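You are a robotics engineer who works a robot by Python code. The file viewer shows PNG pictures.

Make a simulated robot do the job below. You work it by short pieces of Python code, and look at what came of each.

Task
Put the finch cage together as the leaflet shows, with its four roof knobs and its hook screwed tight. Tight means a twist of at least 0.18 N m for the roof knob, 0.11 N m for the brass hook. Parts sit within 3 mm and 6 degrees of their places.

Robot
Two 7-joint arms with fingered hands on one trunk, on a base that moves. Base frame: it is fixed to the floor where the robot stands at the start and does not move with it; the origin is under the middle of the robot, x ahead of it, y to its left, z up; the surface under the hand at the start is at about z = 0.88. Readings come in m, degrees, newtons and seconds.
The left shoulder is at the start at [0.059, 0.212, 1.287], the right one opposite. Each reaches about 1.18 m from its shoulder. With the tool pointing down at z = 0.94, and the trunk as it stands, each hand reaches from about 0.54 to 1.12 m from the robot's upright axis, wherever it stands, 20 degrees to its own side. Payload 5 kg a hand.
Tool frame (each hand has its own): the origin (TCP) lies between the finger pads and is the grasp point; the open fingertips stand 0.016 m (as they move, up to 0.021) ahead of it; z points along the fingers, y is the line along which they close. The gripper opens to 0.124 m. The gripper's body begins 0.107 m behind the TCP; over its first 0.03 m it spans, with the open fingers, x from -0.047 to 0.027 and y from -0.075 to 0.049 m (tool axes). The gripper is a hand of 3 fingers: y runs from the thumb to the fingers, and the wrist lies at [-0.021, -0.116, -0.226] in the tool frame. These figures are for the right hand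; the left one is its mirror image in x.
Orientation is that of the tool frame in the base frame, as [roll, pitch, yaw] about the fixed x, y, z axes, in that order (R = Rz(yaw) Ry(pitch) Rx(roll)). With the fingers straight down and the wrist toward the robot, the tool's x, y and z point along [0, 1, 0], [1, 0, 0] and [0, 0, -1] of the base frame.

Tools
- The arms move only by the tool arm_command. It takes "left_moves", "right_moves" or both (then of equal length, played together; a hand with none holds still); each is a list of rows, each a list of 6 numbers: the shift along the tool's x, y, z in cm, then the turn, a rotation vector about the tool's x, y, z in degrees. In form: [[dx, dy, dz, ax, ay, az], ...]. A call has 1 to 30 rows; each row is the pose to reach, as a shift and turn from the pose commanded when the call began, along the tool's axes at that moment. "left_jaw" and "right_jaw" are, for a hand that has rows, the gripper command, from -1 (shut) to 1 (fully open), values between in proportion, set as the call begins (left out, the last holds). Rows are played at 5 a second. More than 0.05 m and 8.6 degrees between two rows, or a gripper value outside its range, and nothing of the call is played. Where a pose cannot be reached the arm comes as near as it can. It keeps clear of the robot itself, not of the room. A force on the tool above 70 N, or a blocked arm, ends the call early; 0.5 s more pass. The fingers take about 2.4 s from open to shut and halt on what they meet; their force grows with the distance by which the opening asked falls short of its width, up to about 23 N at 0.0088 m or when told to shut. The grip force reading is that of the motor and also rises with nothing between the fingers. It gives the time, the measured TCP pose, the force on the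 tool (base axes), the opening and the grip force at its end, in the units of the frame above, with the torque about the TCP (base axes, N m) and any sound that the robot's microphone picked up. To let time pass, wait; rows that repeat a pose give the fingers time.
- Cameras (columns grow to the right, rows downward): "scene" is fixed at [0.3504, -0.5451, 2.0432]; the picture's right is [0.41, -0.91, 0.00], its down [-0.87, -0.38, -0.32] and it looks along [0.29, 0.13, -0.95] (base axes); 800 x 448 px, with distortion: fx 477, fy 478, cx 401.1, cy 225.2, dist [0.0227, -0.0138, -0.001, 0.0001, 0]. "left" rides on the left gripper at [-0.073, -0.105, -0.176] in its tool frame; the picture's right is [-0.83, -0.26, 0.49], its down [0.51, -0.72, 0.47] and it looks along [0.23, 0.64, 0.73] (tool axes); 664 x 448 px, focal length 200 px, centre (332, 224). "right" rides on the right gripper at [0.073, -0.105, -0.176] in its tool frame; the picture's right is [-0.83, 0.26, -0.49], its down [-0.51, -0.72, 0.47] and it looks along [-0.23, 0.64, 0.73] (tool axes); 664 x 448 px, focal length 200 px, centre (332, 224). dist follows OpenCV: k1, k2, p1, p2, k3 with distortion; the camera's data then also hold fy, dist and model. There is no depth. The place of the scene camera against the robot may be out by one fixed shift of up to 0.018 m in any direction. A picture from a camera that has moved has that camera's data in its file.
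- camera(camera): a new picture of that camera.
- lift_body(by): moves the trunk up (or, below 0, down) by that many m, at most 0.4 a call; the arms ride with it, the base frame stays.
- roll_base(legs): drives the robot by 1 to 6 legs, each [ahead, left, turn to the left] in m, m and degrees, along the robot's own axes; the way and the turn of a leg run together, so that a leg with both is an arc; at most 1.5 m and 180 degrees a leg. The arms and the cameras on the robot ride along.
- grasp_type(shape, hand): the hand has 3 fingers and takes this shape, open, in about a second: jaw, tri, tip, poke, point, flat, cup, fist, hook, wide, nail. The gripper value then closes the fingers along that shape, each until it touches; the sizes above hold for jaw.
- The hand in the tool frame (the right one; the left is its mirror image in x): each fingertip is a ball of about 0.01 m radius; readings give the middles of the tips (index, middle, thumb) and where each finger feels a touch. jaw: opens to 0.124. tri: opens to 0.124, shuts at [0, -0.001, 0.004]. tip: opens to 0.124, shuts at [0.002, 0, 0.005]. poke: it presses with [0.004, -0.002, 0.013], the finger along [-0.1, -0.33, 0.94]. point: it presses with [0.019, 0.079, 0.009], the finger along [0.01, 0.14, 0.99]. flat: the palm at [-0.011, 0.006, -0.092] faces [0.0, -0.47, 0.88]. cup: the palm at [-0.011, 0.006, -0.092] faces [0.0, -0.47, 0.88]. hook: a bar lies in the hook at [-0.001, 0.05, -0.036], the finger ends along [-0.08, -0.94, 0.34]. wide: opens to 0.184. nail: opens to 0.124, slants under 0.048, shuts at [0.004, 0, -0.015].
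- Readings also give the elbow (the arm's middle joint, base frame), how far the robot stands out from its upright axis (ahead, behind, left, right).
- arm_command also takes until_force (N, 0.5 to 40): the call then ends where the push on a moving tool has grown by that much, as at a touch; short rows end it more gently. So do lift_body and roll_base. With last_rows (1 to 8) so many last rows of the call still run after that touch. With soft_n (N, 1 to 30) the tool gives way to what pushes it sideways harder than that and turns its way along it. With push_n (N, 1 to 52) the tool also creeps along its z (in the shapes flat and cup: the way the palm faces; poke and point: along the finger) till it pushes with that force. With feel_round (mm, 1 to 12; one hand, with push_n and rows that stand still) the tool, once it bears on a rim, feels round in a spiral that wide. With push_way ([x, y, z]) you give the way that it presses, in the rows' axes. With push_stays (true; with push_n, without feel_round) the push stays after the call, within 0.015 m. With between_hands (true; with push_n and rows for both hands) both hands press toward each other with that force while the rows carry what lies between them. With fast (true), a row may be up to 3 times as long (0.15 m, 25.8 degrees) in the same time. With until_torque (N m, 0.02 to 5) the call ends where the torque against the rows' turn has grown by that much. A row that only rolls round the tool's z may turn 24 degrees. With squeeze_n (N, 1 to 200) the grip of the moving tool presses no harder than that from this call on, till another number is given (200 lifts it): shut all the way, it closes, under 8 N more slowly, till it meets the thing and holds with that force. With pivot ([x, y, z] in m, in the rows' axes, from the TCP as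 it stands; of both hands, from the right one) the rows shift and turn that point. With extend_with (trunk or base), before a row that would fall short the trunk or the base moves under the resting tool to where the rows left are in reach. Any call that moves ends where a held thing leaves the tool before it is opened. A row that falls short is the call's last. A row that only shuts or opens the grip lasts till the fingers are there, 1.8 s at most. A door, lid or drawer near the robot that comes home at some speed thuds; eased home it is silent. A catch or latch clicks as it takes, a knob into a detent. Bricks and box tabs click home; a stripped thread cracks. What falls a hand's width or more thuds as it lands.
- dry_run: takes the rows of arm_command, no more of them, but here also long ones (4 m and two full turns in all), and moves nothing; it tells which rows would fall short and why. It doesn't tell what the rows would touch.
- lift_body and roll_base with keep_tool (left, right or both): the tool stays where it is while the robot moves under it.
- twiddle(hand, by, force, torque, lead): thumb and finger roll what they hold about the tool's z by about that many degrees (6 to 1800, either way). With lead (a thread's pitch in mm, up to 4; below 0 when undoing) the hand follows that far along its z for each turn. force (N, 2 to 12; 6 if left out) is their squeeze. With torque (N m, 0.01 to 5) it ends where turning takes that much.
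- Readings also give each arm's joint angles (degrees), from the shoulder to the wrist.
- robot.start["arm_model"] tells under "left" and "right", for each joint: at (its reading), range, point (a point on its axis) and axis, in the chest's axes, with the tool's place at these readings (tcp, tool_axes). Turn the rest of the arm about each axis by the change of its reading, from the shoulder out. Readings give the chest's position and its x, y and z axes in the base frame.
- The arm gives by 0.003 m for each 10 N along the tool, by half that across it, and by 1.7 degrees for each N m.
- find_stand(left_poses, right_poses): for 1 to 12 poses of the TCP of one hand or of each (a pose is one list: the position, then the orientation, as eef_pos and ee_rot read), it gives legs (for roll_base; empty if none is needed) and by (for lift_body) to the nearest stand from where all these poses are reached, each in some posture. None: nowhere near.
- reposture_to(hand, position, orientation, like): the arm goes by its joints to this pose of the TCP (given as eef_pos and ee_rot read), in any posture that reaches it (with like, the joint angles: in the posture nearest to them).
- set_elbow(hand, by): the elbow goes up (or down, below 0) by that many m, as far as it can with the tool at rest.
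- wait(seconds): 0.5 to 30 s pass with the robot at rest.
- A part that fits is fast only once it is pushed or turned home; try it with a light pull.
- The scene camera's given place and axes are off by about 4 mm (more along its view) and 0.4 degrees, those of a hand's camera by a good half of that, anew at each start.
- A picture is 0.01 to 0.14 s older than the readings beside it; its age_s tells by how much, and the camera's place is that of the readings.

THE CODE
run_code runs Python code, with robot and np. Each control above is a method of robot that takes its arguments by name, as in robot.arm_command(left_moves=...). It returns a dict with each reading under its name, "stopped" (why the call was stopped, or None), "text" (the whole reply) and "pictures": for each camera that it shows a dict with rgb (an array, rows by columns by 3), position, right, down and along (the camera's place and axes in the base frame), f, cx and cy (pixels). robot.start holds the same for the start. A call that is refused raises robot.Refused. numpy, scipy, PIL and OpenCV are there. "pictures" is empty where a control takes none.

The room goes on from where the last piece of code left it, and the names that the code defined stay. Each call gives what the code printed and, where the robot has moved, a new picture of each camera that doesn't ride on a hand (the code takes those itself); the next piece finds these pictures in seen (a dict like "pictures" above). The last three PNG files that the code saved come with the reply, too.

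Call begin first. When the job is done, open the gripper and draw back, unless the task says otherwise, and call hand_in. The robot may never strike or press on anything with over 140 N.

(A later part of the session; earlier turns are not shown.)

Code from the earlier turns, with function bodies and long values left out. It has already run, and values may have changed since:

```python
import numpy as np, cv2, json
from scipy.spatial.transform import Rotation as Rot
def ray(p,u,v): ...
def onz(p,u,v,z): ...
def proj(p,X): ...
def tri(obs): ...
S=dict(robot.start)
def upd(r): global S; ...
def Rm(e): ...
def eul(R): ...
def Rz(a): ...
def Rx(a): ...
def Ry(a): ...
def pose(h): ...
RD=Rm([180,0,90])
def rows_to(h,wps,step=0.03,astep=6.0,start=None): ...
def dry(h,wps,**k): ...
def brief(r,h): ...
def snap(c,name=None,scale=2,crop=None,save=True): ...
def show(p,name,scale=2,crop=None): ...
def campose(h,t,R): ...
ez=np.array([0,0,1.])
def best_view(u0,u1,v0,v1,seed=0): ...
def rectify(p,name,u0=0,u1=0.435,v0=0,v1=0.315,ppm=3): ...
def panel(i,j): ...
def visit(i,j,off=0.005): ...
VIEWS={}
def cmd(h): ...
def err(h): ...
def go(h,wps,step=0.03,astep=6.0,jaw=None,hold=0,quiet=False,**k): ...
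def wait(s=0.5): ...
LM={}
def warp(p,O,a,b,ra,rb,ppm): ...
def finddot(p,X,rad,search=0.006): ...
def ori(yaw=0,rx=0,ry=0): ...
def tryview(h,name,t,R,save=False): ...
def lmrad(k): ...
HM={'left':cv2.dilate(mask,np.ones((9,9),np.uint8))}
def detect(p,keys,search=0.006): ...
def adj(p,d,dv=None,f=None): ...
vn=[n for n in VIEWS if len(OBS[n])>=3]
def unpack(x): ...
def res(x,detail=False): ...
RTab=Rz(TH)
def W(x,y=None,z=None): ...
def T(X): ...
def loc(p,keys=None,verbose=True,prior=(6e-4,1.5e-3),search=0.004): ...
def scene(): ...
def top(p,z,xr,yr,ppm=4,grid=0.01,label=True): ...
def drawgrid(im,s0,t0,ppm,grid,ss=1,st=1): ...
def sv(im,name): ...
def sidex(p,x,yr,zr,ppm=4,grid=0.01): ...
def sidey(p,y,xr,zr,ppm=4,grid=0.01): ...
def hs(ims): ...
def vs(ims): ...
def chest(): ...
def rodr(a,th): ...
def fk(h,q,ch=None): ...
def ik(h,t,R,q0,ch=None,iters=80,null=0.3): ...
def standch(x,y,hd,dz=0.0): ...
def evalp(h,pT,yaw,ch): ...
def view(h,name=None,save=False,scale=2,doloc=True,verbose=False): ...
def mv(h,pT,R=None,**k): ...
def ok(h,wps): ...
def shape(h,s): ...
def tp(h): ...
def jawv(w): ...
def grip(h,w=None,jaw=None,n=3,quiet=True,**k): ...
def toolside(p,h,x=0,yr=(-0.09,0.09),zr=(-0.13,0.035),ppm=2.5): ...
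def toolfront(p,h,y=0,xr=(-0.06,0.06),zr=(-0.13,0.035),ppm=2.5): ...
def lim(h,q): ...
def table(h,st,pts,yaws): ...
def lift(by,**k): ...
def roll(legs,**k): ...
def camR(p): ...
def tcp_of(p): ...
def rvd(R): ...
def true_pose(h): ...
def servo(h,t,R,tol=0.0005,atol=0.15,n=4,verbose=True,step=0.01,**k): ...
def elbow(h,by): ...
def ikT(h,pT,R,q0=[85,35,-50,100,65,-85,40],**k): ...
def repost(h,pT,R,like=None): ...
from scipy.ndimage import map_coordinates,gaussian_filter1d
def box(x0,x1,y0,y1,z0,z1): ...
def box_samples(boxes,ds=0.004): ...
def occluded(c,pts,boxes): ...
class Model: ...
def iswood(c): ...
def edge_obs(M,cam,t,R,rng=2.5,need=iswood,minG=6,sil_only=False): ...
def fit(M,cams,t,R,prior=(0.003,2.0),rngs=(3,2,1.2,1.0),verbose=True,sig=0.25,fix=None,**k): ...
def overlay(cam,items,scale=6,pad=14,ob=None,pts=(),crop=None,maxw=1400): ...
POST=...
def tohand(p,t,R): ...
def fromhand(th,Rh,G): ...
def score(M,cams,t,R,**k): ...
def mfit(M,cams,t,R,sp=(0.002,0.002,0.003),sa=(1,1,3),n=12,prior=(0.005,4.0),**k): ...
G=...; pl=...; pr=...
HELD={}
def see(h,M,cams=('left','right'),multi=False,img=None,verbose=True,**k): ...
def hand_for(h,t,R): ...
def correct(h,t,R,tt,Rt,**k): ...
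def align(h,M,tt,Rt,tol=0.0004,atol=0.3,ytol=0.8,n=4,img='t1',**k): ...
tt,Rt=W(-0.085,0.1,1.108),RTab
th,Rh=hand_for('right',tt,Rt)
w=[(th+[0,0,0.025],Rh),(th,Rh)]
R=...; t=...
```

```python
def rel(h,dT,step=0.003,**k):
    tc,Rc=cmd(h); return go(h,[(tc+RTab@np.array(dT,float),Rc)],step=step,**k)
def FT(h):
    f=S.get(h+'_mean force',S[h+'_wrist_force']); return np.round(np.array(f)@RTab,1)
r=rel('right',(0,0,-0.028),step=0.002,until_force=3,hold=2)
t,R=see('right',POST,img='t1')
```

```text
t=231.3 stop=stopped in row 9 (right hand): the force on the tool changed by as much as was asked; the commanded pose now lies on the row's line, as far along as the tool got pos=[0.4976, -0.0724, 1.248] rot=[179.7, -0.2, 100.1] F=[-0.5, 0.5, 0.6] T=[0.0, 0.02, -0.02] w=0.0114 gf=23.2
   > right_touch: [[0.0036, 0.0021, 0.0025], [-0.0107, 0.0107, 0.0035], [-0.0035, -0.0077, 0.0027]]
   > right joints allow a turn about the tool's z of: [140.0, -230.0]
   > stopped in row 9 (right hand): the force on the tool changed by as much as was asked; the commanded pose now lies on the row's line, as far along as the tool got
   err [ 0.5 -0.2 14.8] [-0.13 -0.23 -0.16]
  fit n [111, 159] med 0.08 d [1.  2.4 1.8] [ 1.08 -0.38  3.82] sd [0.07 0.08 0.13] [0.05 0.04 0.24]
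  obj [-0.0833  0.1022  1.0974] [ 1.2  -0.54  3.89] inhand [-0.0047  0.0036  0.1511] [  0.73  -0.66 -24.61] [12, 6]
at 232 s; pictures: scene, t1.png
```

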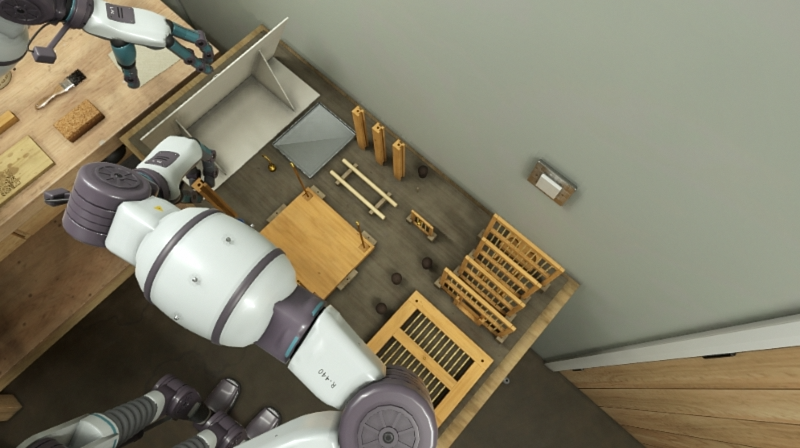

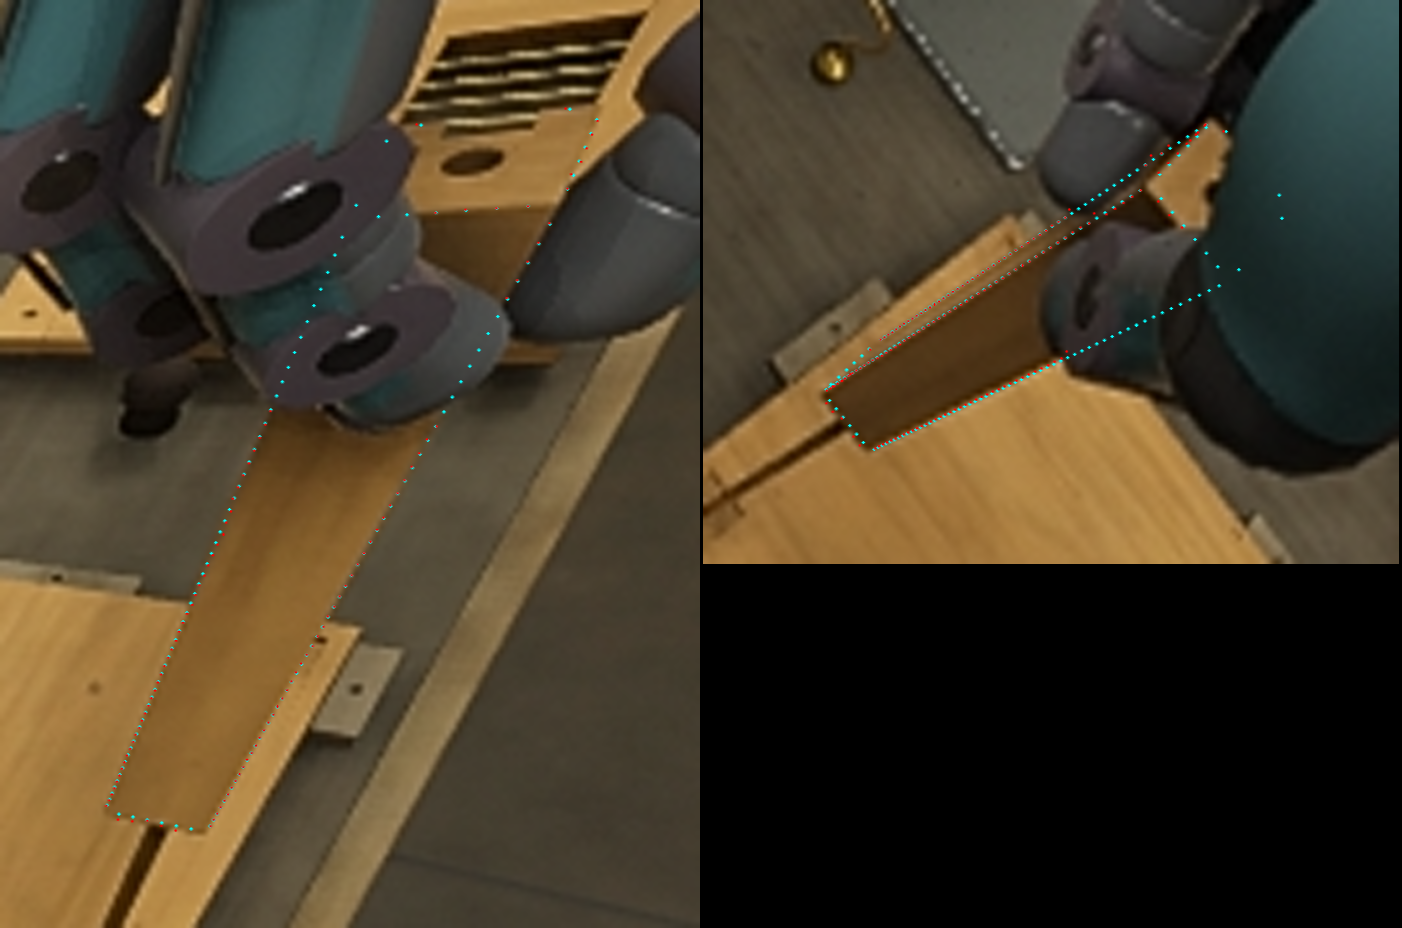

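```python
rel('right',(0,0,0.004),hold=2,quiet=True)
tt=W(-0.085,0.1,1.1005)
t,R=align('right',POST,tt,Rt,ytol=2,n=5)
```

```text
fit n [112, 160] med 0.09 d [-0.1 -0.1 -0.7] [-0.12 -0.02 -0.42] sd [0.07 0.08 0.12] [0.05 0.03 0.24]
  obj [-0.0834  0.1017  1.1004] [ 1.14 -0.53  3.47] inhand [-0.0048  0.0035  0.1518] [  0.61  -0.65 -25.03] [12, 6]
  align 0 [-1.6 -1.7  0.1] [-1.14  0.53 -3.47]
  fit n [140, 158] med 0.16 d [-0.8 -0.3  0.8] [-0.18  0.17 -1.47] sd [0.07 0.09 0.13] [0.06 0.03 0.18]
  obj [-0.0858  0.099   1.1012] [-0.42  0.38 -0.96] inhand [-0.0047  0.0026  0.151 ] [  0.48  -0.44 -26.5 ] [11, 5]
  align 1 [ 0.8  1.  -0.7] [ 0.42 -0.38  0.96]
  fit n [113, 159] med 0.14 d [ 0.7 -0.1 -0.9] [0.   0.11 0.02] sd [0.08 0.08 0.15] [0.06 0.04 0.27]
  obj [-0.0855  0.1003  1.1004] [-0.   -0.01 -0.42] inhand [-0.0052  0.0032  0.1519] [  0.51  -0.33 -26.49] [12, 5]
  align 2 [ 0.5 -0.3  0.1] [0.   0.01 0.42]
  fit n [116, 161] med 0.14 d [-0.4  0.1  0.3] [-0.03 -0.09  0.12] sd [0.08 0.09 0.18] [0.06 0.04 0.26]
  obj [-0.0847  0.1     1.1004] [-0.05  0.02  0.17] inhand [-0.0049  0.0028  0.1516] [  0.46  -0.41 -26.37] [12, 5]
  align 3 [-0.3  0.   0.1] [ 0.05 -0.02 -0.17]
at 241 s; pictures: scene, t1.png
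```

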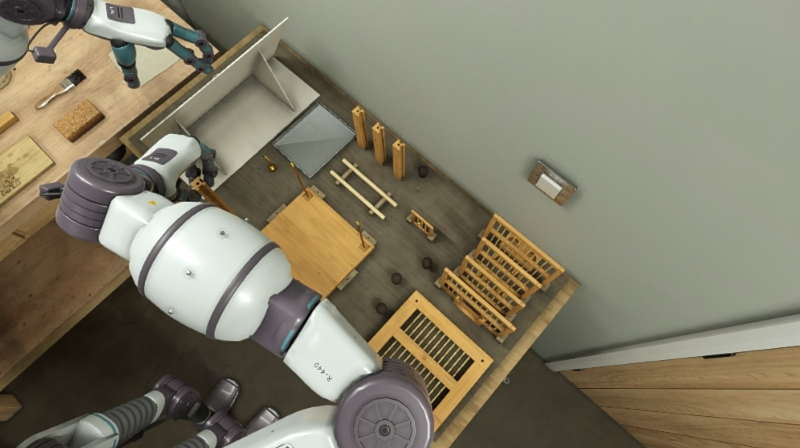

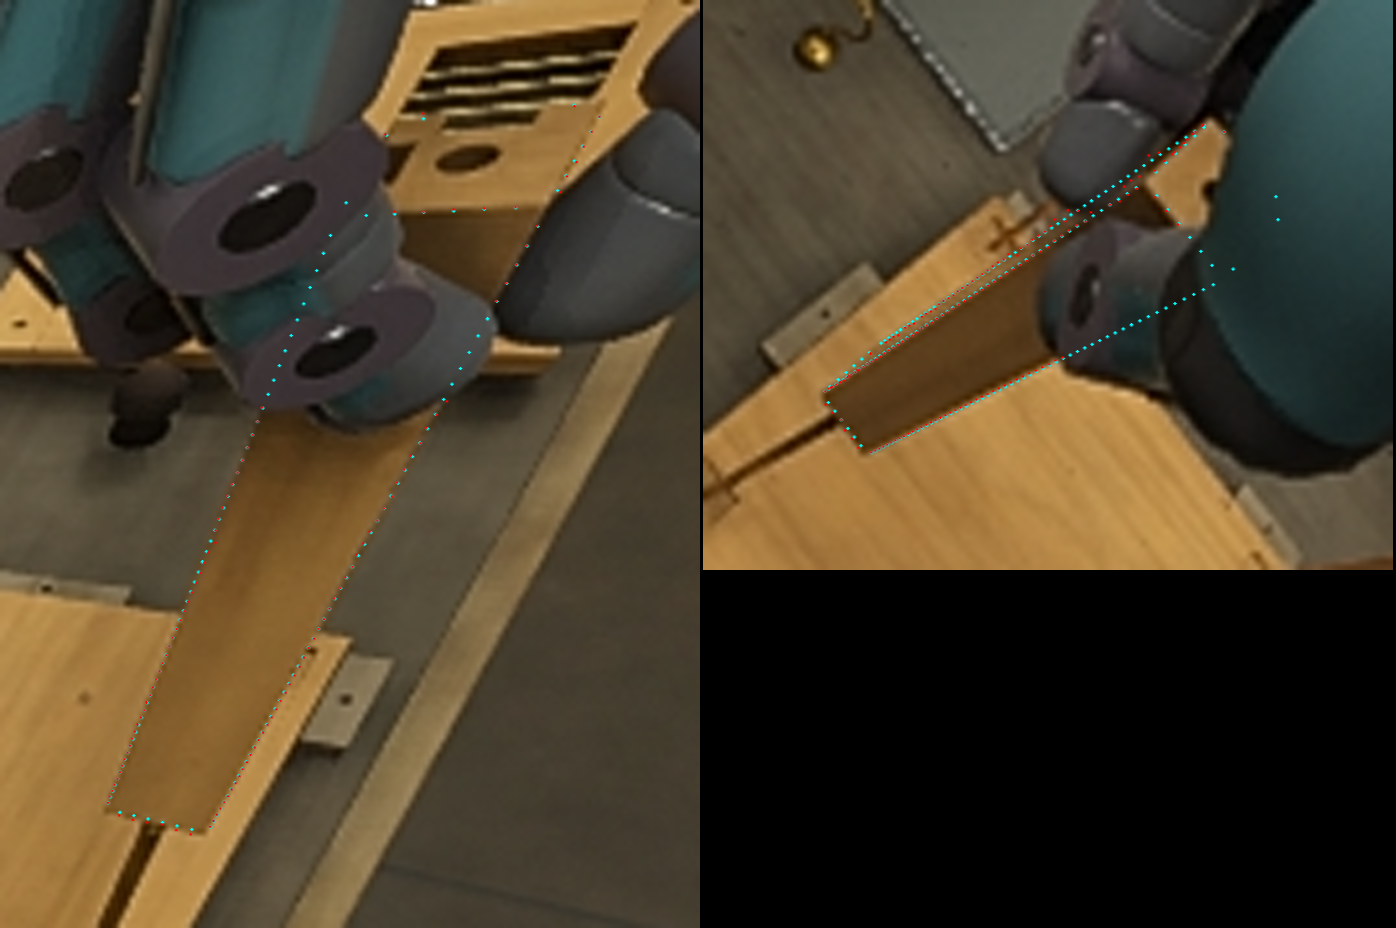

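```python
r=rel('right',(0,0,-0.016),step=0.002,until_force=3,hold=2)
t,R=see('right',POST,img='t1')
def rodfit(xy,cams,z0=1.0,z1=1.088):
    A=[];b=[]
    for c in cams:
        cp=T(c['position']); d=np.array(xy)-cp[:2]; 
        if np.linalg.norm(d)<0.06: continue
        n=np.array([-d[1],d[0]])/np.linalg.norm(d)
        im=warp(c,W(xy[0],xy[1],0),RTab@[n[0],n[1],0],ez,(-0.006,0.006),(z0,z1),5).astype(float)
        if (im.sum(2)==0).mean()>0.01: continue
        uv=proj(c,W(xy[0],xy[1],z1))[0]
        if HM[c['hand']][int(uv[1]),int(uv[0])]: continue
        pr=np.median(im,0); g=np.linalg.norm(gaussian_filter1d(pr,1.5,axis=0,order=1),axis=1)
        i0=g[:30].argmax();i1=31+g[31:].argmax()
        wd=(i1-i0)/5; off=((i0+i1)/2-30)/5
        if 3<wd<5.5: A.append(n);b.append(off)
    A=np.array(A);b=np.array(b); x=np.linalg.lstsq(A,b,rcond=None)[0]
    return x,len(b),np.std(A@x-b)
cams=[VIEWS[n] for n in vn]
for xy in [(-0.085,0.1),(-0.085,-0.1),(0.085,0.1),(0.085,-0.1)]: print(xy,rodfit(xy,cams,1.04,1.075),rodfit(xy,cams,0.92,0.98))
```

```text
t=244.6 stop=stopped in row 4 (right hand): the force on the tool changed by as much as was asked; the commanded pose now lies on the row's line, as far along as the tool got pos=[0.4977, -0.0716, 1.2485] rot=[-179.5, 0.5, 98.0] F=[0.7, -0.3, 1.1] T=[0.02, -0.02, 0.01] w=0.0118 gf=23.1
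   > right_touch: [[0.0037, 0.0045, 0.0019], [-0.0096, 0.0115, 0.0034], [-0.003, -0.0075, 0.0037]]
   > right joints allow a turn about the tool's z of: [140.0, -230.0]
   > stopped in row 4 (right hand): the force on the tool changed by as much as was asked; the commanded pose now lies on the row's line, as far along as the tool got
   err [-0.6 -0.3 13. ] [-0.18  0.31 -0.01]
  fit n [108, 156] med 0.09 d [-0.5  1.7 -1.4] [0.6  0.32 1.54] sd [0.07 0.07 0.3 ] [0.05 0.03 0.23]
  obj [-0.0859  0.1017  1.0954] [0.46 0.28 1.7 ] inhand [-0.0032  0.0032  0.153 ] [  1.12  -0.24 -24.82] [12, 5]
(-0.085, 0.1) (array([ 0.2869, -0.4284]), 9, np.float64(0.4500324677991452)) (array([ 0.2067, -0.1146]), 11, np.float64(0.3411351118410756))
(-0.085, -0.1) (array([0.2535, 0.2745]), 12, np.float64(0.2154771051298416)) (array([0.1473, 0.2005]), 17, np.float64(0.1326480685245976))
(0.085, 0.1) (array([0.0253, 0.2975]), 16, np.float64(0.2313964354650466)) (array([-0.0743, -0.0248]), 20, np.float64(0.2705064947485198))
(0.085, -0.1) (array([0.033, 0.244]), 21, np.float64(0.20193397063518687)) (array([-0.0145,  0.4018]), 20, np.float64(0.2750300444009499))
at 245 s; pictures: scene, t1.png
```

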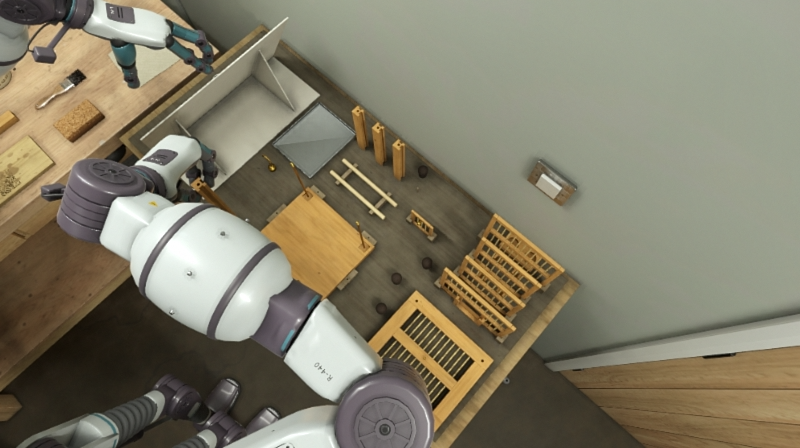

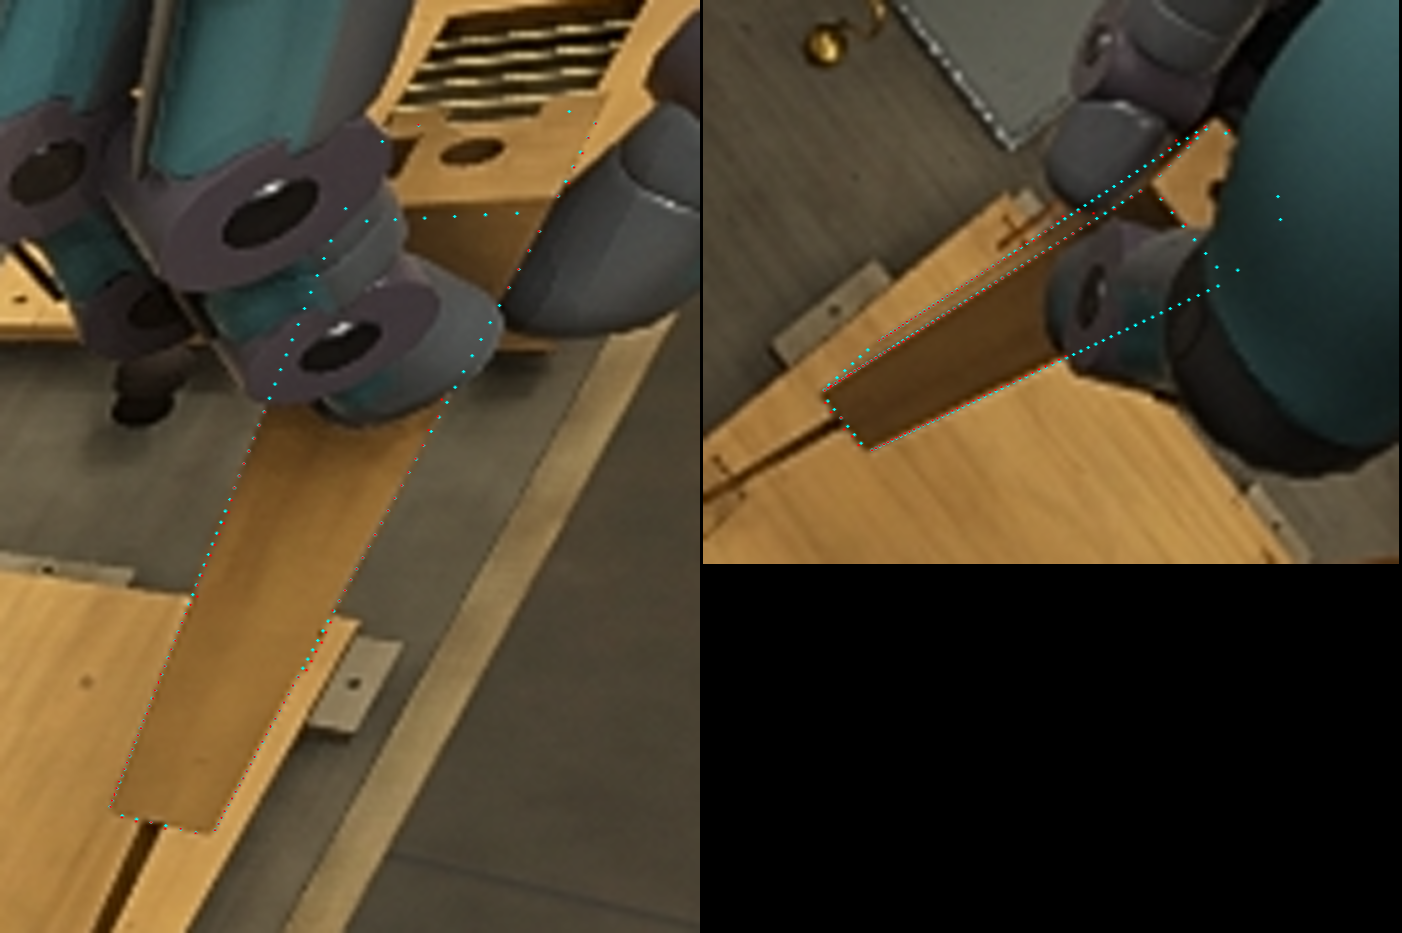

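```python
def rodoff(c,xy,z0,z1):
    cp=T(c['position']); d=np.array(xy)-cp[:2]; n=np.array([-d[1],d[0]])/np.linalg.norm(d)
    im=warp(c,W(xy[0],xy[1],0),RTab@[n[0],n[1],0],ez,(-0.006,0.006),(z0,z1),10).astype(float)
    pr=np.median(im,0); g=np.linalg.norm(gaussian_filter1d(pr,3,axis=0,order=1),axis=1)
    i0=g[:60].argmax();i1=61+g[61:].argmax()
    return n,((i0+i1)/2-60)/10,(i1-i0)/10
def strip(c,xy,z0=1.0,z1=1.2,ppm=5,hw=0.022):
    cp=T(c['position']); d=np.array(xy)-cp[:2]; n=np.array([-d[1],d[0]])/np.linalg.norm(d)
    im=warp(c,W(xy[0],xy[1],0),RTab@[n[0],n[1],0],-ez,(-hw,hw),(-z1,-z0),ppm).copy(); drawgrid(im,-hw,-z1,ppm,0.01,1,-1); return im
ps0=see.ps
for c in ['left','right']: print(c,rodoff(ps0[c],(-0.085,0.1),1.0,1.06),ps0[c]['dv'])
rel('right',(0,0,0.03),hold=2,quiet=True)
t,R=see('right',POST,multi=True,img='t1')
for c in ['left','right']: print(c,rodoff(see.ps[c],(-0.085,0.1),1.0,1.06),see.ps[c]['dv'])
sv(hs([strip(p[c],(-0.085,0.1)) for p in (ps0,see.ps) for c in ['left','right']]),'t2')
```

```text
left (array([0.9984, 0.0558]), np.float64(0.4), np.float64(4.4)) [-0.0001 -0.0003 -0.0002 -0.0004  0.0004 -0.0022]
right (array([0.1988, 0.98  ]), np.float64(-0.15), np.float64(3.9)) [ 0.0002 -0.001  -0.0001 -0.0013 -0.0003 -0.0005]
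  score 201.2  fit n [111, 159] med 0.13 d [-0.  0.  0.] [ 0.    0.   -0.01] sd [0.07 0.08 0.27] [0.05 0.03 0.23]
  obj [-0.0851  0.1023  1.1249] [0.84 0.04 0.24] inhand [-0.0023  0.0039  0.1532] [  1.43  -0.6  -26.31] [12, 5]
left (array([0.9984, 0.057 ]), np.float64(0.3), np.float64(4.4)) [-0.0004 -0.0006 -0.0002 -0.0001  0.     -0.0018]
right (array([0.1956, 0.9807]), np.float64(0.05), np.float64(3.7)) [ 0.0001 -0.0008  0.0001 -0.0019 -0.      0.0015]
at 250 s; pictures: scene, t1.png, t2.png
```

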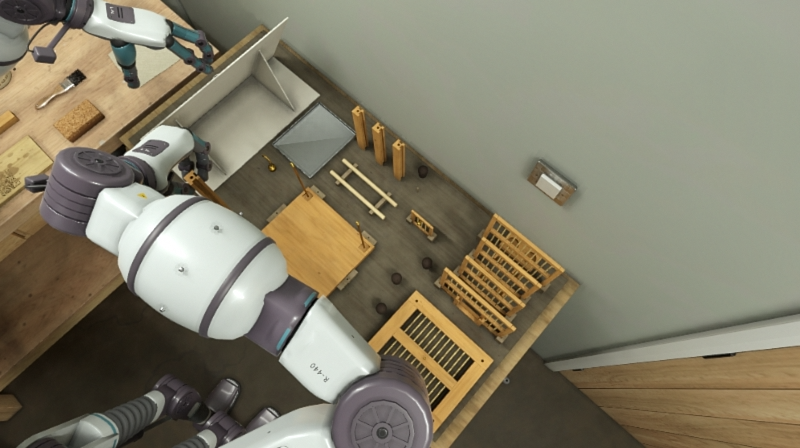

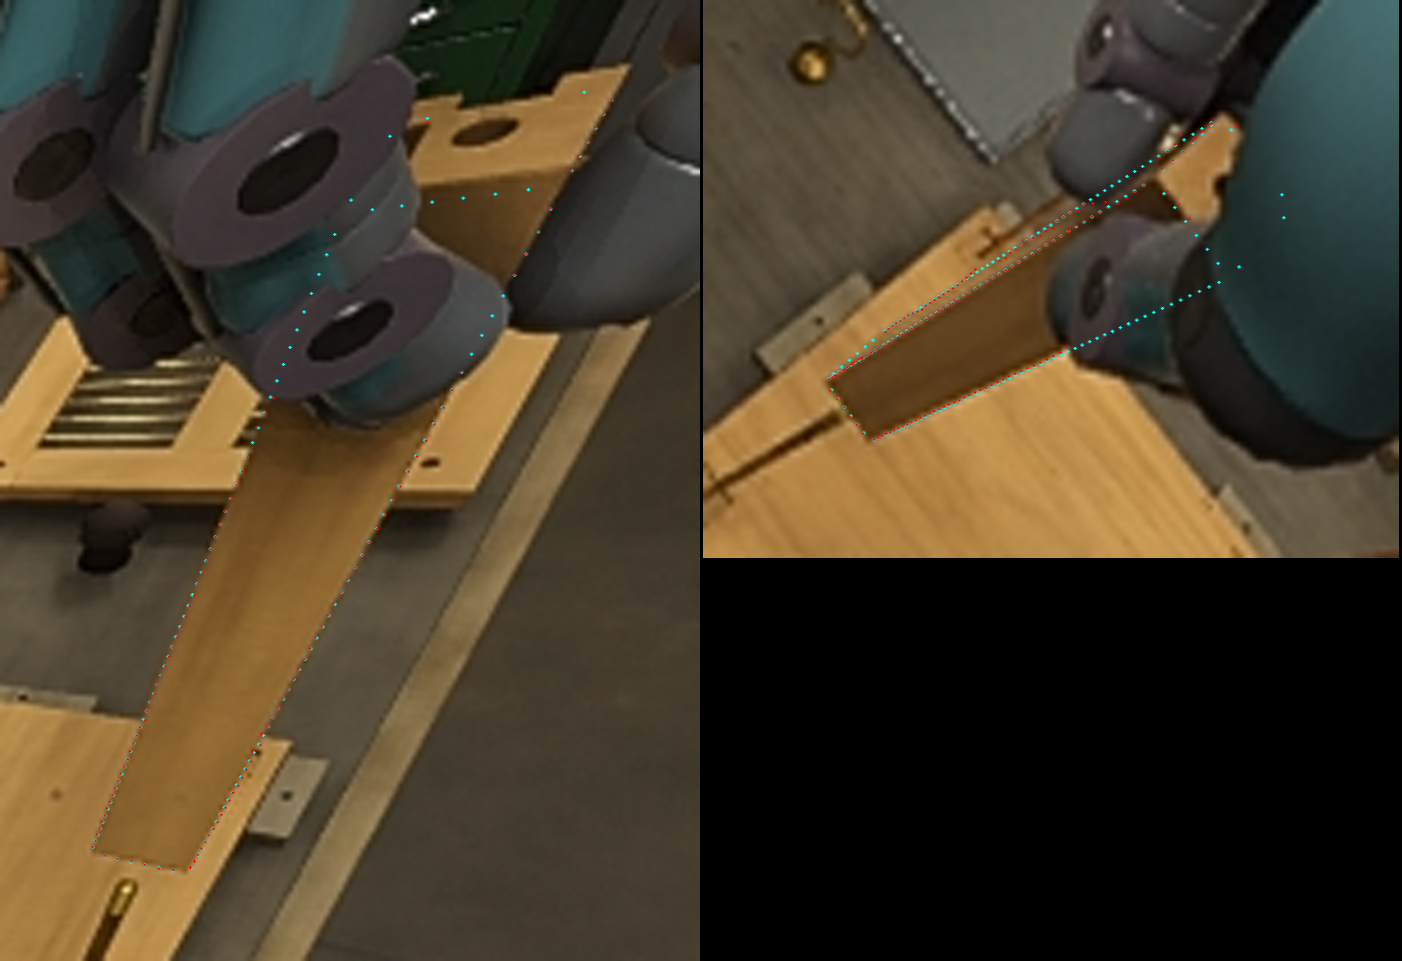

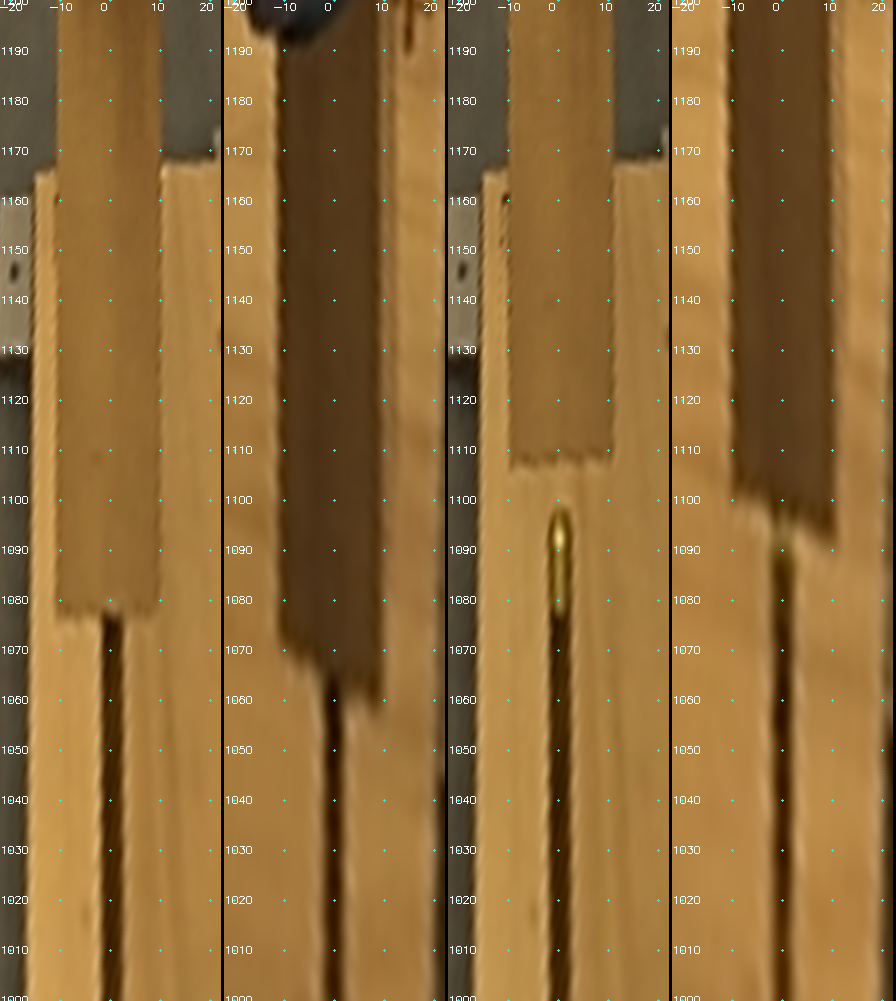

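```python
def mkpost(L,w=10): return Model([box(-w,w,-w,w,0,L)],ds=0.002,keep=lambda p,d: ~((d[:,2]==0)&(((p[:,0]>w*1e-3-1e-4)&(np.abs(p[:,1])<0.005))|((p[:,1]<-w*1e-3+1e-4)&(np.abs(p[:,0])<0.005)))))
cams=[VIEWS[n] for n in ['Rp','Ll','Rn','Ro','left0','Rd','Rm','Lb']]
for L in [166,168,169,170,171,172]:
    M=mkpost(L); sc_=[]
    for k in ['P2','P3']:
        t=LM[k].copy();t[2]=1.0633-L/1000
        t,R=fit(M,cams,t,RTab,rngs=(1.5,1),verbose=False); sc_.append((round(score(M,cams,t,R)/len(M.p),4),round(t[2],4)))
    t,R=fit(M,list(see.ps.values()),*fromhand(*tcp_of(see.ps['right']),HELD['right']),verbose=False)
    print(L,sc_,round(score(M,list(see.ps.values()),t,R)/len(M.p),4),T(t),rvd(RTab.T@R))
sv(hs([sidex(VIEWS[n],0.2774,(-0.05,0.055),(0.88,0.92),6,0.005) for n in ['Rp','Rm']]),'t1')
```

```text
166 [(np.float64(3.3451), np.float64(0.8972)), (np.float64(3.4519), np.float64(0.8972))] 0.7772 [-0.0852  0.1023  1.125 ] [0.8833 0.0419 0.2026]
168 [(np.float64(3.3419), np.float64(0.8953)), (np.float64(3.4211), np.float64(0.8953))] 0.7732 [-0.0852  0.1023  1.1251] [0.8484 0.0424 0.1981]
169 [(np.float64(3.3178), np.float64(0.8943)), (np.float64(3.3896), np.float64(0.8943))] 0.7822 [-0.0852  0.1023  1.125 ] [0.8404 0.0358 0.1429]
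170 [(np.float64(3.2823), np.float64(0.8933)), (np.float64(3.3693), np.float64(0.8933))] 0.7821 [-0.0852  0.1023  1.1252] [0.873  0.0294 0.0749]
171 [(np.float64(3.2577), np.float64(0.8923)), (np.float64(3.3596), np.float64(0.8923))] 0.7847 [-0.0851  0.1022  1.1244] [0.7917 0.0075 0.1988]
172 [(np.float64(3.2366), np.float64(0.8913)), (np.float64(3.3511), np.float64(0.8913))] 0.7681 [-0.0851  0.1022  1.1234] [ 0.7811 -0.0117  0.3271]
at 250 s; pictures: t1.png
```

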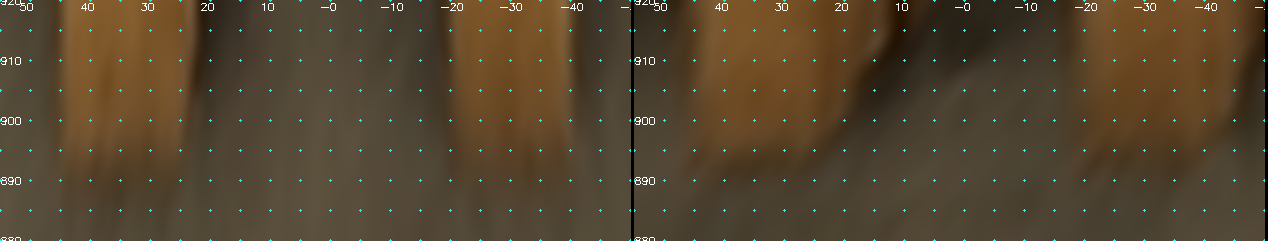

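```python
w=[(W(0.12,0.28,1.25),ori(-60)),(W(0.13,0.14,1.2),ori(-90))]
if ok('left',w):
    go('left',w,hold=2); print(T(S['left_elbow']),S['left_joint angles'])
    pl=view('left',verbose=True,save=True); pr=view('right',verbose=True)
    for L in [168,169,170,171,172]:
        M=mkpost(L); t,R=mfit(M,[pl,pr],*fromhand(*tcp_of(pr),HELD['right']),n=6); print(L,T(t),rvd(RTab.T@R),round(score(M,[pl,pr],t,R)/len(M.p),4))
        if L==170: sv(hs([overlay(c,[(M,t,R)],pad=20,ob=o,maxw=700) for c,o in zip([pl,pr],fit.ob)]),'t1')
```

```text
t=254.9 stop=None pos=[0.7144, -0.1069, 1.1984] rot=[-179.8, -0.2, -18.9] F=[0.2, 0.0, 0.1] T=[0.02, 0.02, 0.01] w=0.1177 gf=0.1
   > left_mean force: [0.11, -0.14, -0.26]
   > right_mean force: [-0.26, 0.05, -0.28]
   > right_touch: [[0.004, 0.0033, 0.0021], [-0.0098, 0.0116, 0.0047], [-0.0032, -0.0083, 0.0028]]
   > left joints allow a turn about the tool's z of: [110.0, -110.0]
   err [-2.3  1.2 -1.6] [ 0.13 -0.25 -0.42]
[-0.2238  0.4388  1.2589] [87.9, 21.1, -52.7, 72.0, 95.9, -92.7, -52.0]
loc 8 of 8 [-0.3 -0.8  0.1] [-0.04  0.05 -0.04] rms 0.1
loc 5 of 5 [ 0.1 -0.9  0.1] [-0.11 -0.    0.07] rms 0.1
  score 327.3  fit n [225, 244] med 0.12 d [ 0.  -0.   1.1] [-0.01 -0.02 -0.02] sd [0.08 0.06 0.17] [0.04 0.05 0.13]
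168 [-0.0843  0.1     1.1257] [0.0005 0.1402 0.2057] 0.8343
  score 329.1  fit n [212, 244] med 0.12 d [-0.   0.  -0.2] [-0.    0.01  0.  ] sd [0.08 0.06 0.25] [0.04 0.05 0.13]
169 [-0.0843  0.1     1.1231] [0.0116 0.1797 0.256 ] 0.8414
  score 336.6  fit n [215, 248] med 0.11 d [-0.  -0.  -0.1] [-0.    0.01  0.01] sd [0.07 0.06 0.2 ] [0.03 0.04 0.13]
170 [-0.0843  0.1001  1.1222] [0.0214 0.1549 0.2731] 0.85
  score 336.3  fit n [211, 247] med 0.1 d [-0. -0. -0.] [-0.  0. -0.] sd [0.07 0.05 0.21] [0.03 0.04 0.13]
171 [-0.0842  0.1001  1.1216] [0.0418 0.1035 0.2833] 0.8491
  score 333.1  fit n [212, 247] med 0.11 d [-0. -0. -0.] [-0.  0.  0.] sd [0.08 0.06 0.26] [0.03 0.05 0.13]
172 [-0.0842  0.1001  1.1207] [0.0582 0.0667 0.3039] 0.8412
at 256 s; pictures: scene, left.png, t1.png
```

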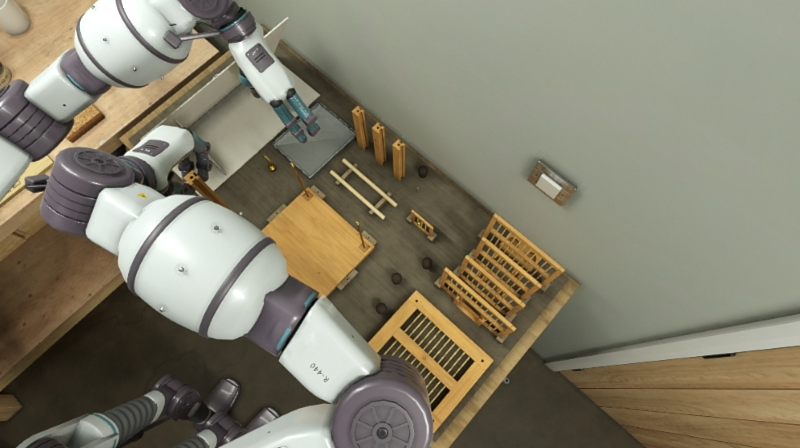

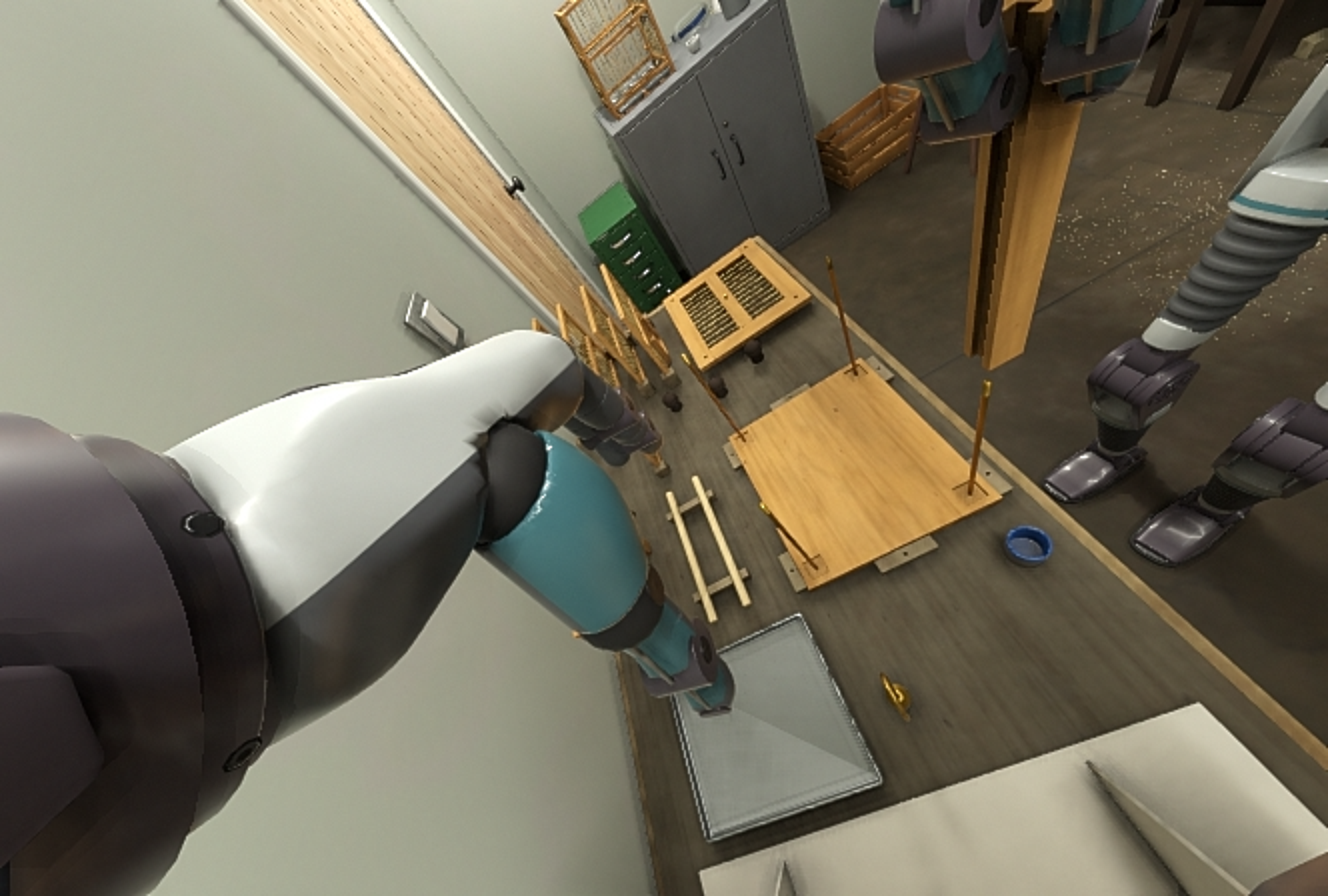

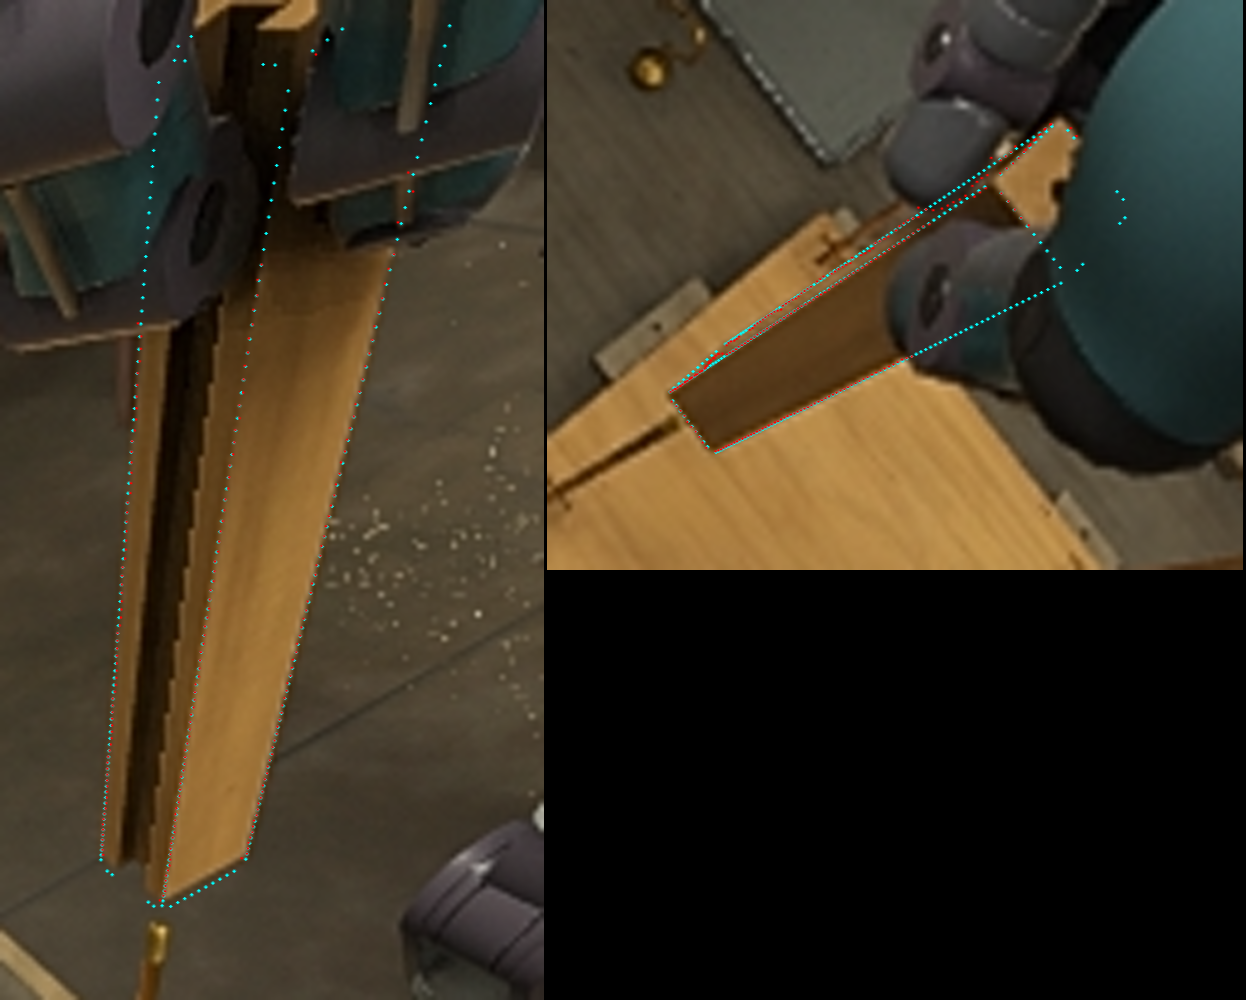

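```python
M=mkpost(170)
t0,R0=W(-0.0843,0.1,1.1255),RTab
t,R=mfit(M,[pl],t0,R0,sp=(0.001,0.001,0.001),sa=(0.3,0.3,1),n=8); print('left only',T(t),rvd(RTab.T@R))
sv(hs([overlay(c,[(M,t,R)],pad=20,maxw=700) for c in [pl,pr]]),'t1')
t2,R2=mfit(M,[pr],t0,R0,sp=(0.001,0.001,0.001),sa=(0.3,0.3,1),n=8); print('right only',T(t2),rvd(RTab.T@R2))
th,Rh=tcp_of(pr); print(T(th),tp('right'),T(tcp_of(pl)[0]),tp('left'))
for c in [pl,pr]: print(rodoff(c,(-0.085,0.1),1.0,1.06))
sv(hs([strip(c,(-0.085,0.1),1.07,1.31,4) for c in [pl,pr]]),'t2')
```

```text
score 214.2  fit n [251] med 0.1 d [-0. -0. -0.] [-0.  0. -0.] sd [0.23 0.31 0.39] [0.18 0.13 0.15]
left only [-0.1058  0.0806  1.0896] [ 0.2722 -0.0761 -8.0443]
  score 189.1  fit n [250] med 0.06 d [ 0.  -0.  -0.1] [ 0.    0.01 -0.  ] sd [0.28 0.08 0.73] [0.04 0.12 0.23]
right only [-0.0835  0.0999  1.1198] [ 0.0397  0.5273 -0.0841]
[-0.0889  0.1044  1.278 ] [-0.0891  0.1052  1.2779] [0.1274 0.1389 1.1996] [0.1275 0.1404 1.1984]
(array([ 0.7202, -0.6937]), np.float64(0.4), np.float64(3.2))
(array([0.1957, 0.9807]), np.float64(-0.1), np.float64(4.0))
at 256 s; pictures: t1.png, t2.png
```

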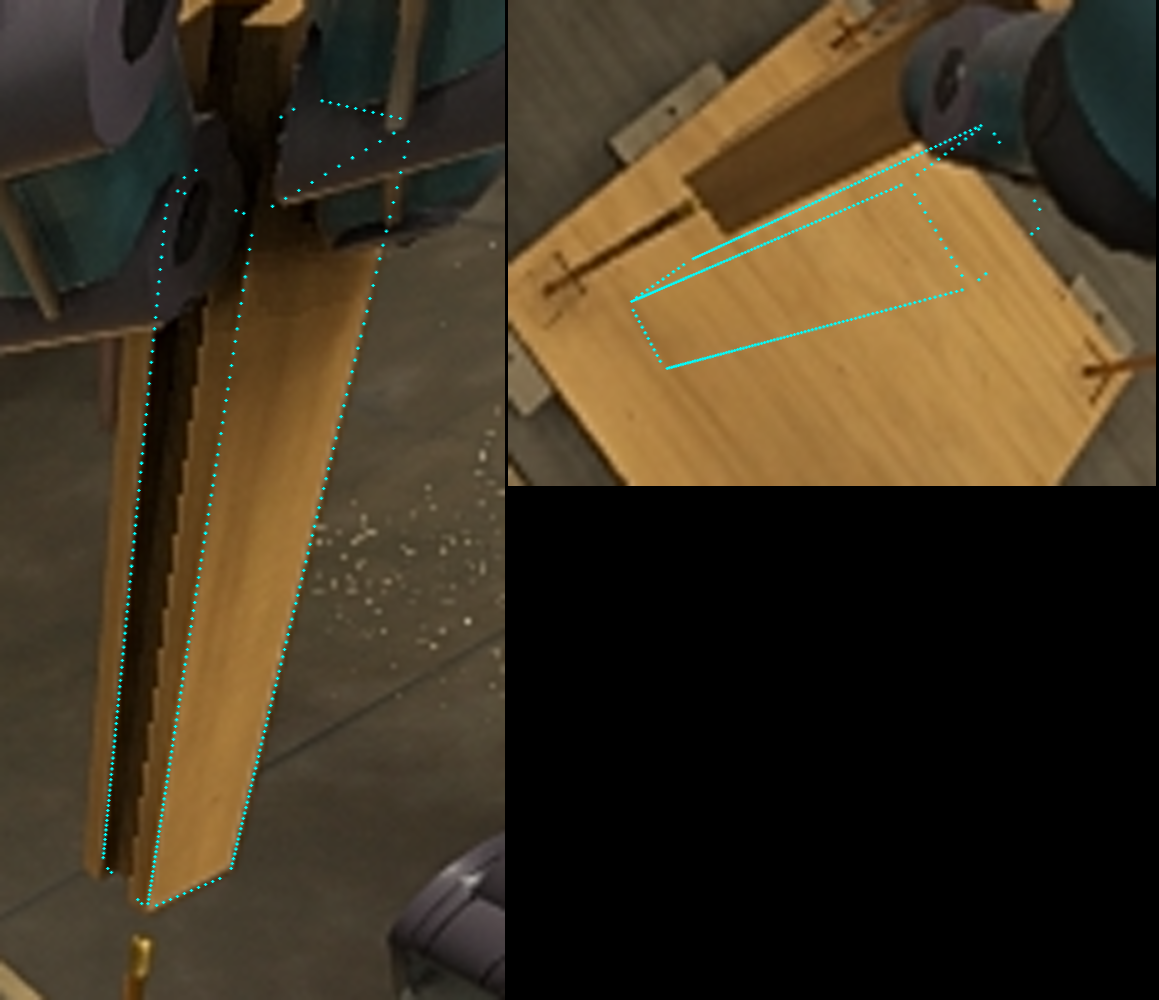

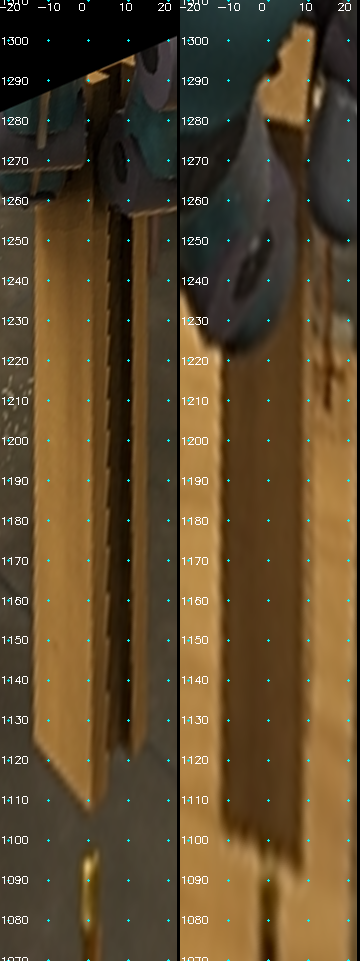

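```python
ZT=0.8933
POST=mkpost(170)
PLONG=Model([box(-10,10,-10,10,0,170)],ds=0.003,keep=lambda p,d:(d[:,2]==1)&(p[:,2]<0.135))
def fixcam(c,xy,z0=1.0,z1=1.06):
    n,off,wd=rodoff(c,xy,z0,z1)
    if not(2.8<wd<5.5) or abs(off)>1.3: print('   rod not used',off,wd); return c
    q=dict(c); q['position']=c['position']-RTab@[n[0],n[1],0]*off/1000; return q
def seepost(xy,h='right',img=None,rod=True):
    ps={c:view(c) for c in ['left','right']}; see.ps=ps
    th,Rh=tcp_of(ps[h]); cl=[fixcam(ps[c],xy) if rod else ps[c] for c in ps]
    t,R=fit(PLONG,cl,*fromhand(th,Rh,HELD[h]),verbose=False,prior=(0.002,1.5),rngs=(2,1.2,1.0))
    g=tohand(ps[h],t,R); HELD[h]=(np.r_[g[0][:2],HELD[h][0][2]],g[1]); t=fromhand(th,Rh,HELD[h])[0]
    print('  post',np.round((T(t)-[xy[0],xy[1],0])*1000,1),np.round(rvd(RTab.T@R),2),'inhand',np.round(HELD[h][0]*1000,1),np.round(rvd(RD@HELD[h][1]),2),[len(o[0]) for o in fit.ob])
    if img: sv(hs([overlay(c,[(POST,t,R)],pad=20,maxw=700) for c in cl]),img)
    return t,R
HELD['right']=tohand(pr,W(-0.0845,0.1,1.125),RTab)
NL=(-0.085,0.1)
for i in range(6):
    seepost(NL,img='t1'); wait(0.7); print(S['right_fingertips'])
```

```text
post [  -0.2    0.3 1124.9] [ 0.11 -0.02  0.26] inhand [ -4.    2.9 153. ] [  0.69  -0.48 -26.29] [133, 117]
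[[0.0107, 0.007, 0.002], [-0.0121, 0.0148, 0.0044], [-0.0003, -0.0153, 0.0028]]
  post [  -0.2    0.3 1125. ] [ 0.1  -0.01  0.24] inhand [ -4.    2.9 153. ] [  0.69  -0.48 -26.31] [134, 117]
[[0.0107, 0.007, 0.002], [-0.0121, 0.0148, 0.0044], [-0.0003, -0.0153, 0.0028]]
  post [  -0.8    0.5 1125. ] [ 0.19 -0.09  0.25] inhand [ -3.5   2.5 153. ] [  0.75  -0.58 -26.3 ] [133, 117]
[[0.0107, 0.007, 0.002], [-0.0121, 0.0148, 0.0044], [-0.0003, -0.0153, 0.0028]]
  post [  -0.1    0.3 1125. ] [0.1  0.   0.23] inhand [ -4.   3. 153.] [  0.7   -0.46 -26.32] [133, 119]
[[0.0107, 0.007, 0.002], [-0.0121, 0.0148, 0.0044], [0.0007, -0.0147, 0.0029]]
  post [  -2.6    0.4 1125. ] [  0.78  -0.04 -10.72] inhand [ -2.8   0.8 153. ] [  1.4   -0.61 -37.26] [103, 85]
[[0.0107, 0.007, 0.002], [-0.0121, 0.0148, 0.0044], [0.0007, -0.0147, 0.0029]]
  post [  -3.5    0.6 1125. ] [  0.92   1.   -11.45] inhand [ -2.3   0.1 153. ] [  1.78   0.39 -37.99] [107, 84]
[[0.0107, 0.007, 0.002], [-0.0126, 0.0143, 0.004], [0.0014, -0.014, 0.0029]]
at 270 s; pictures: scene, t1.png
```

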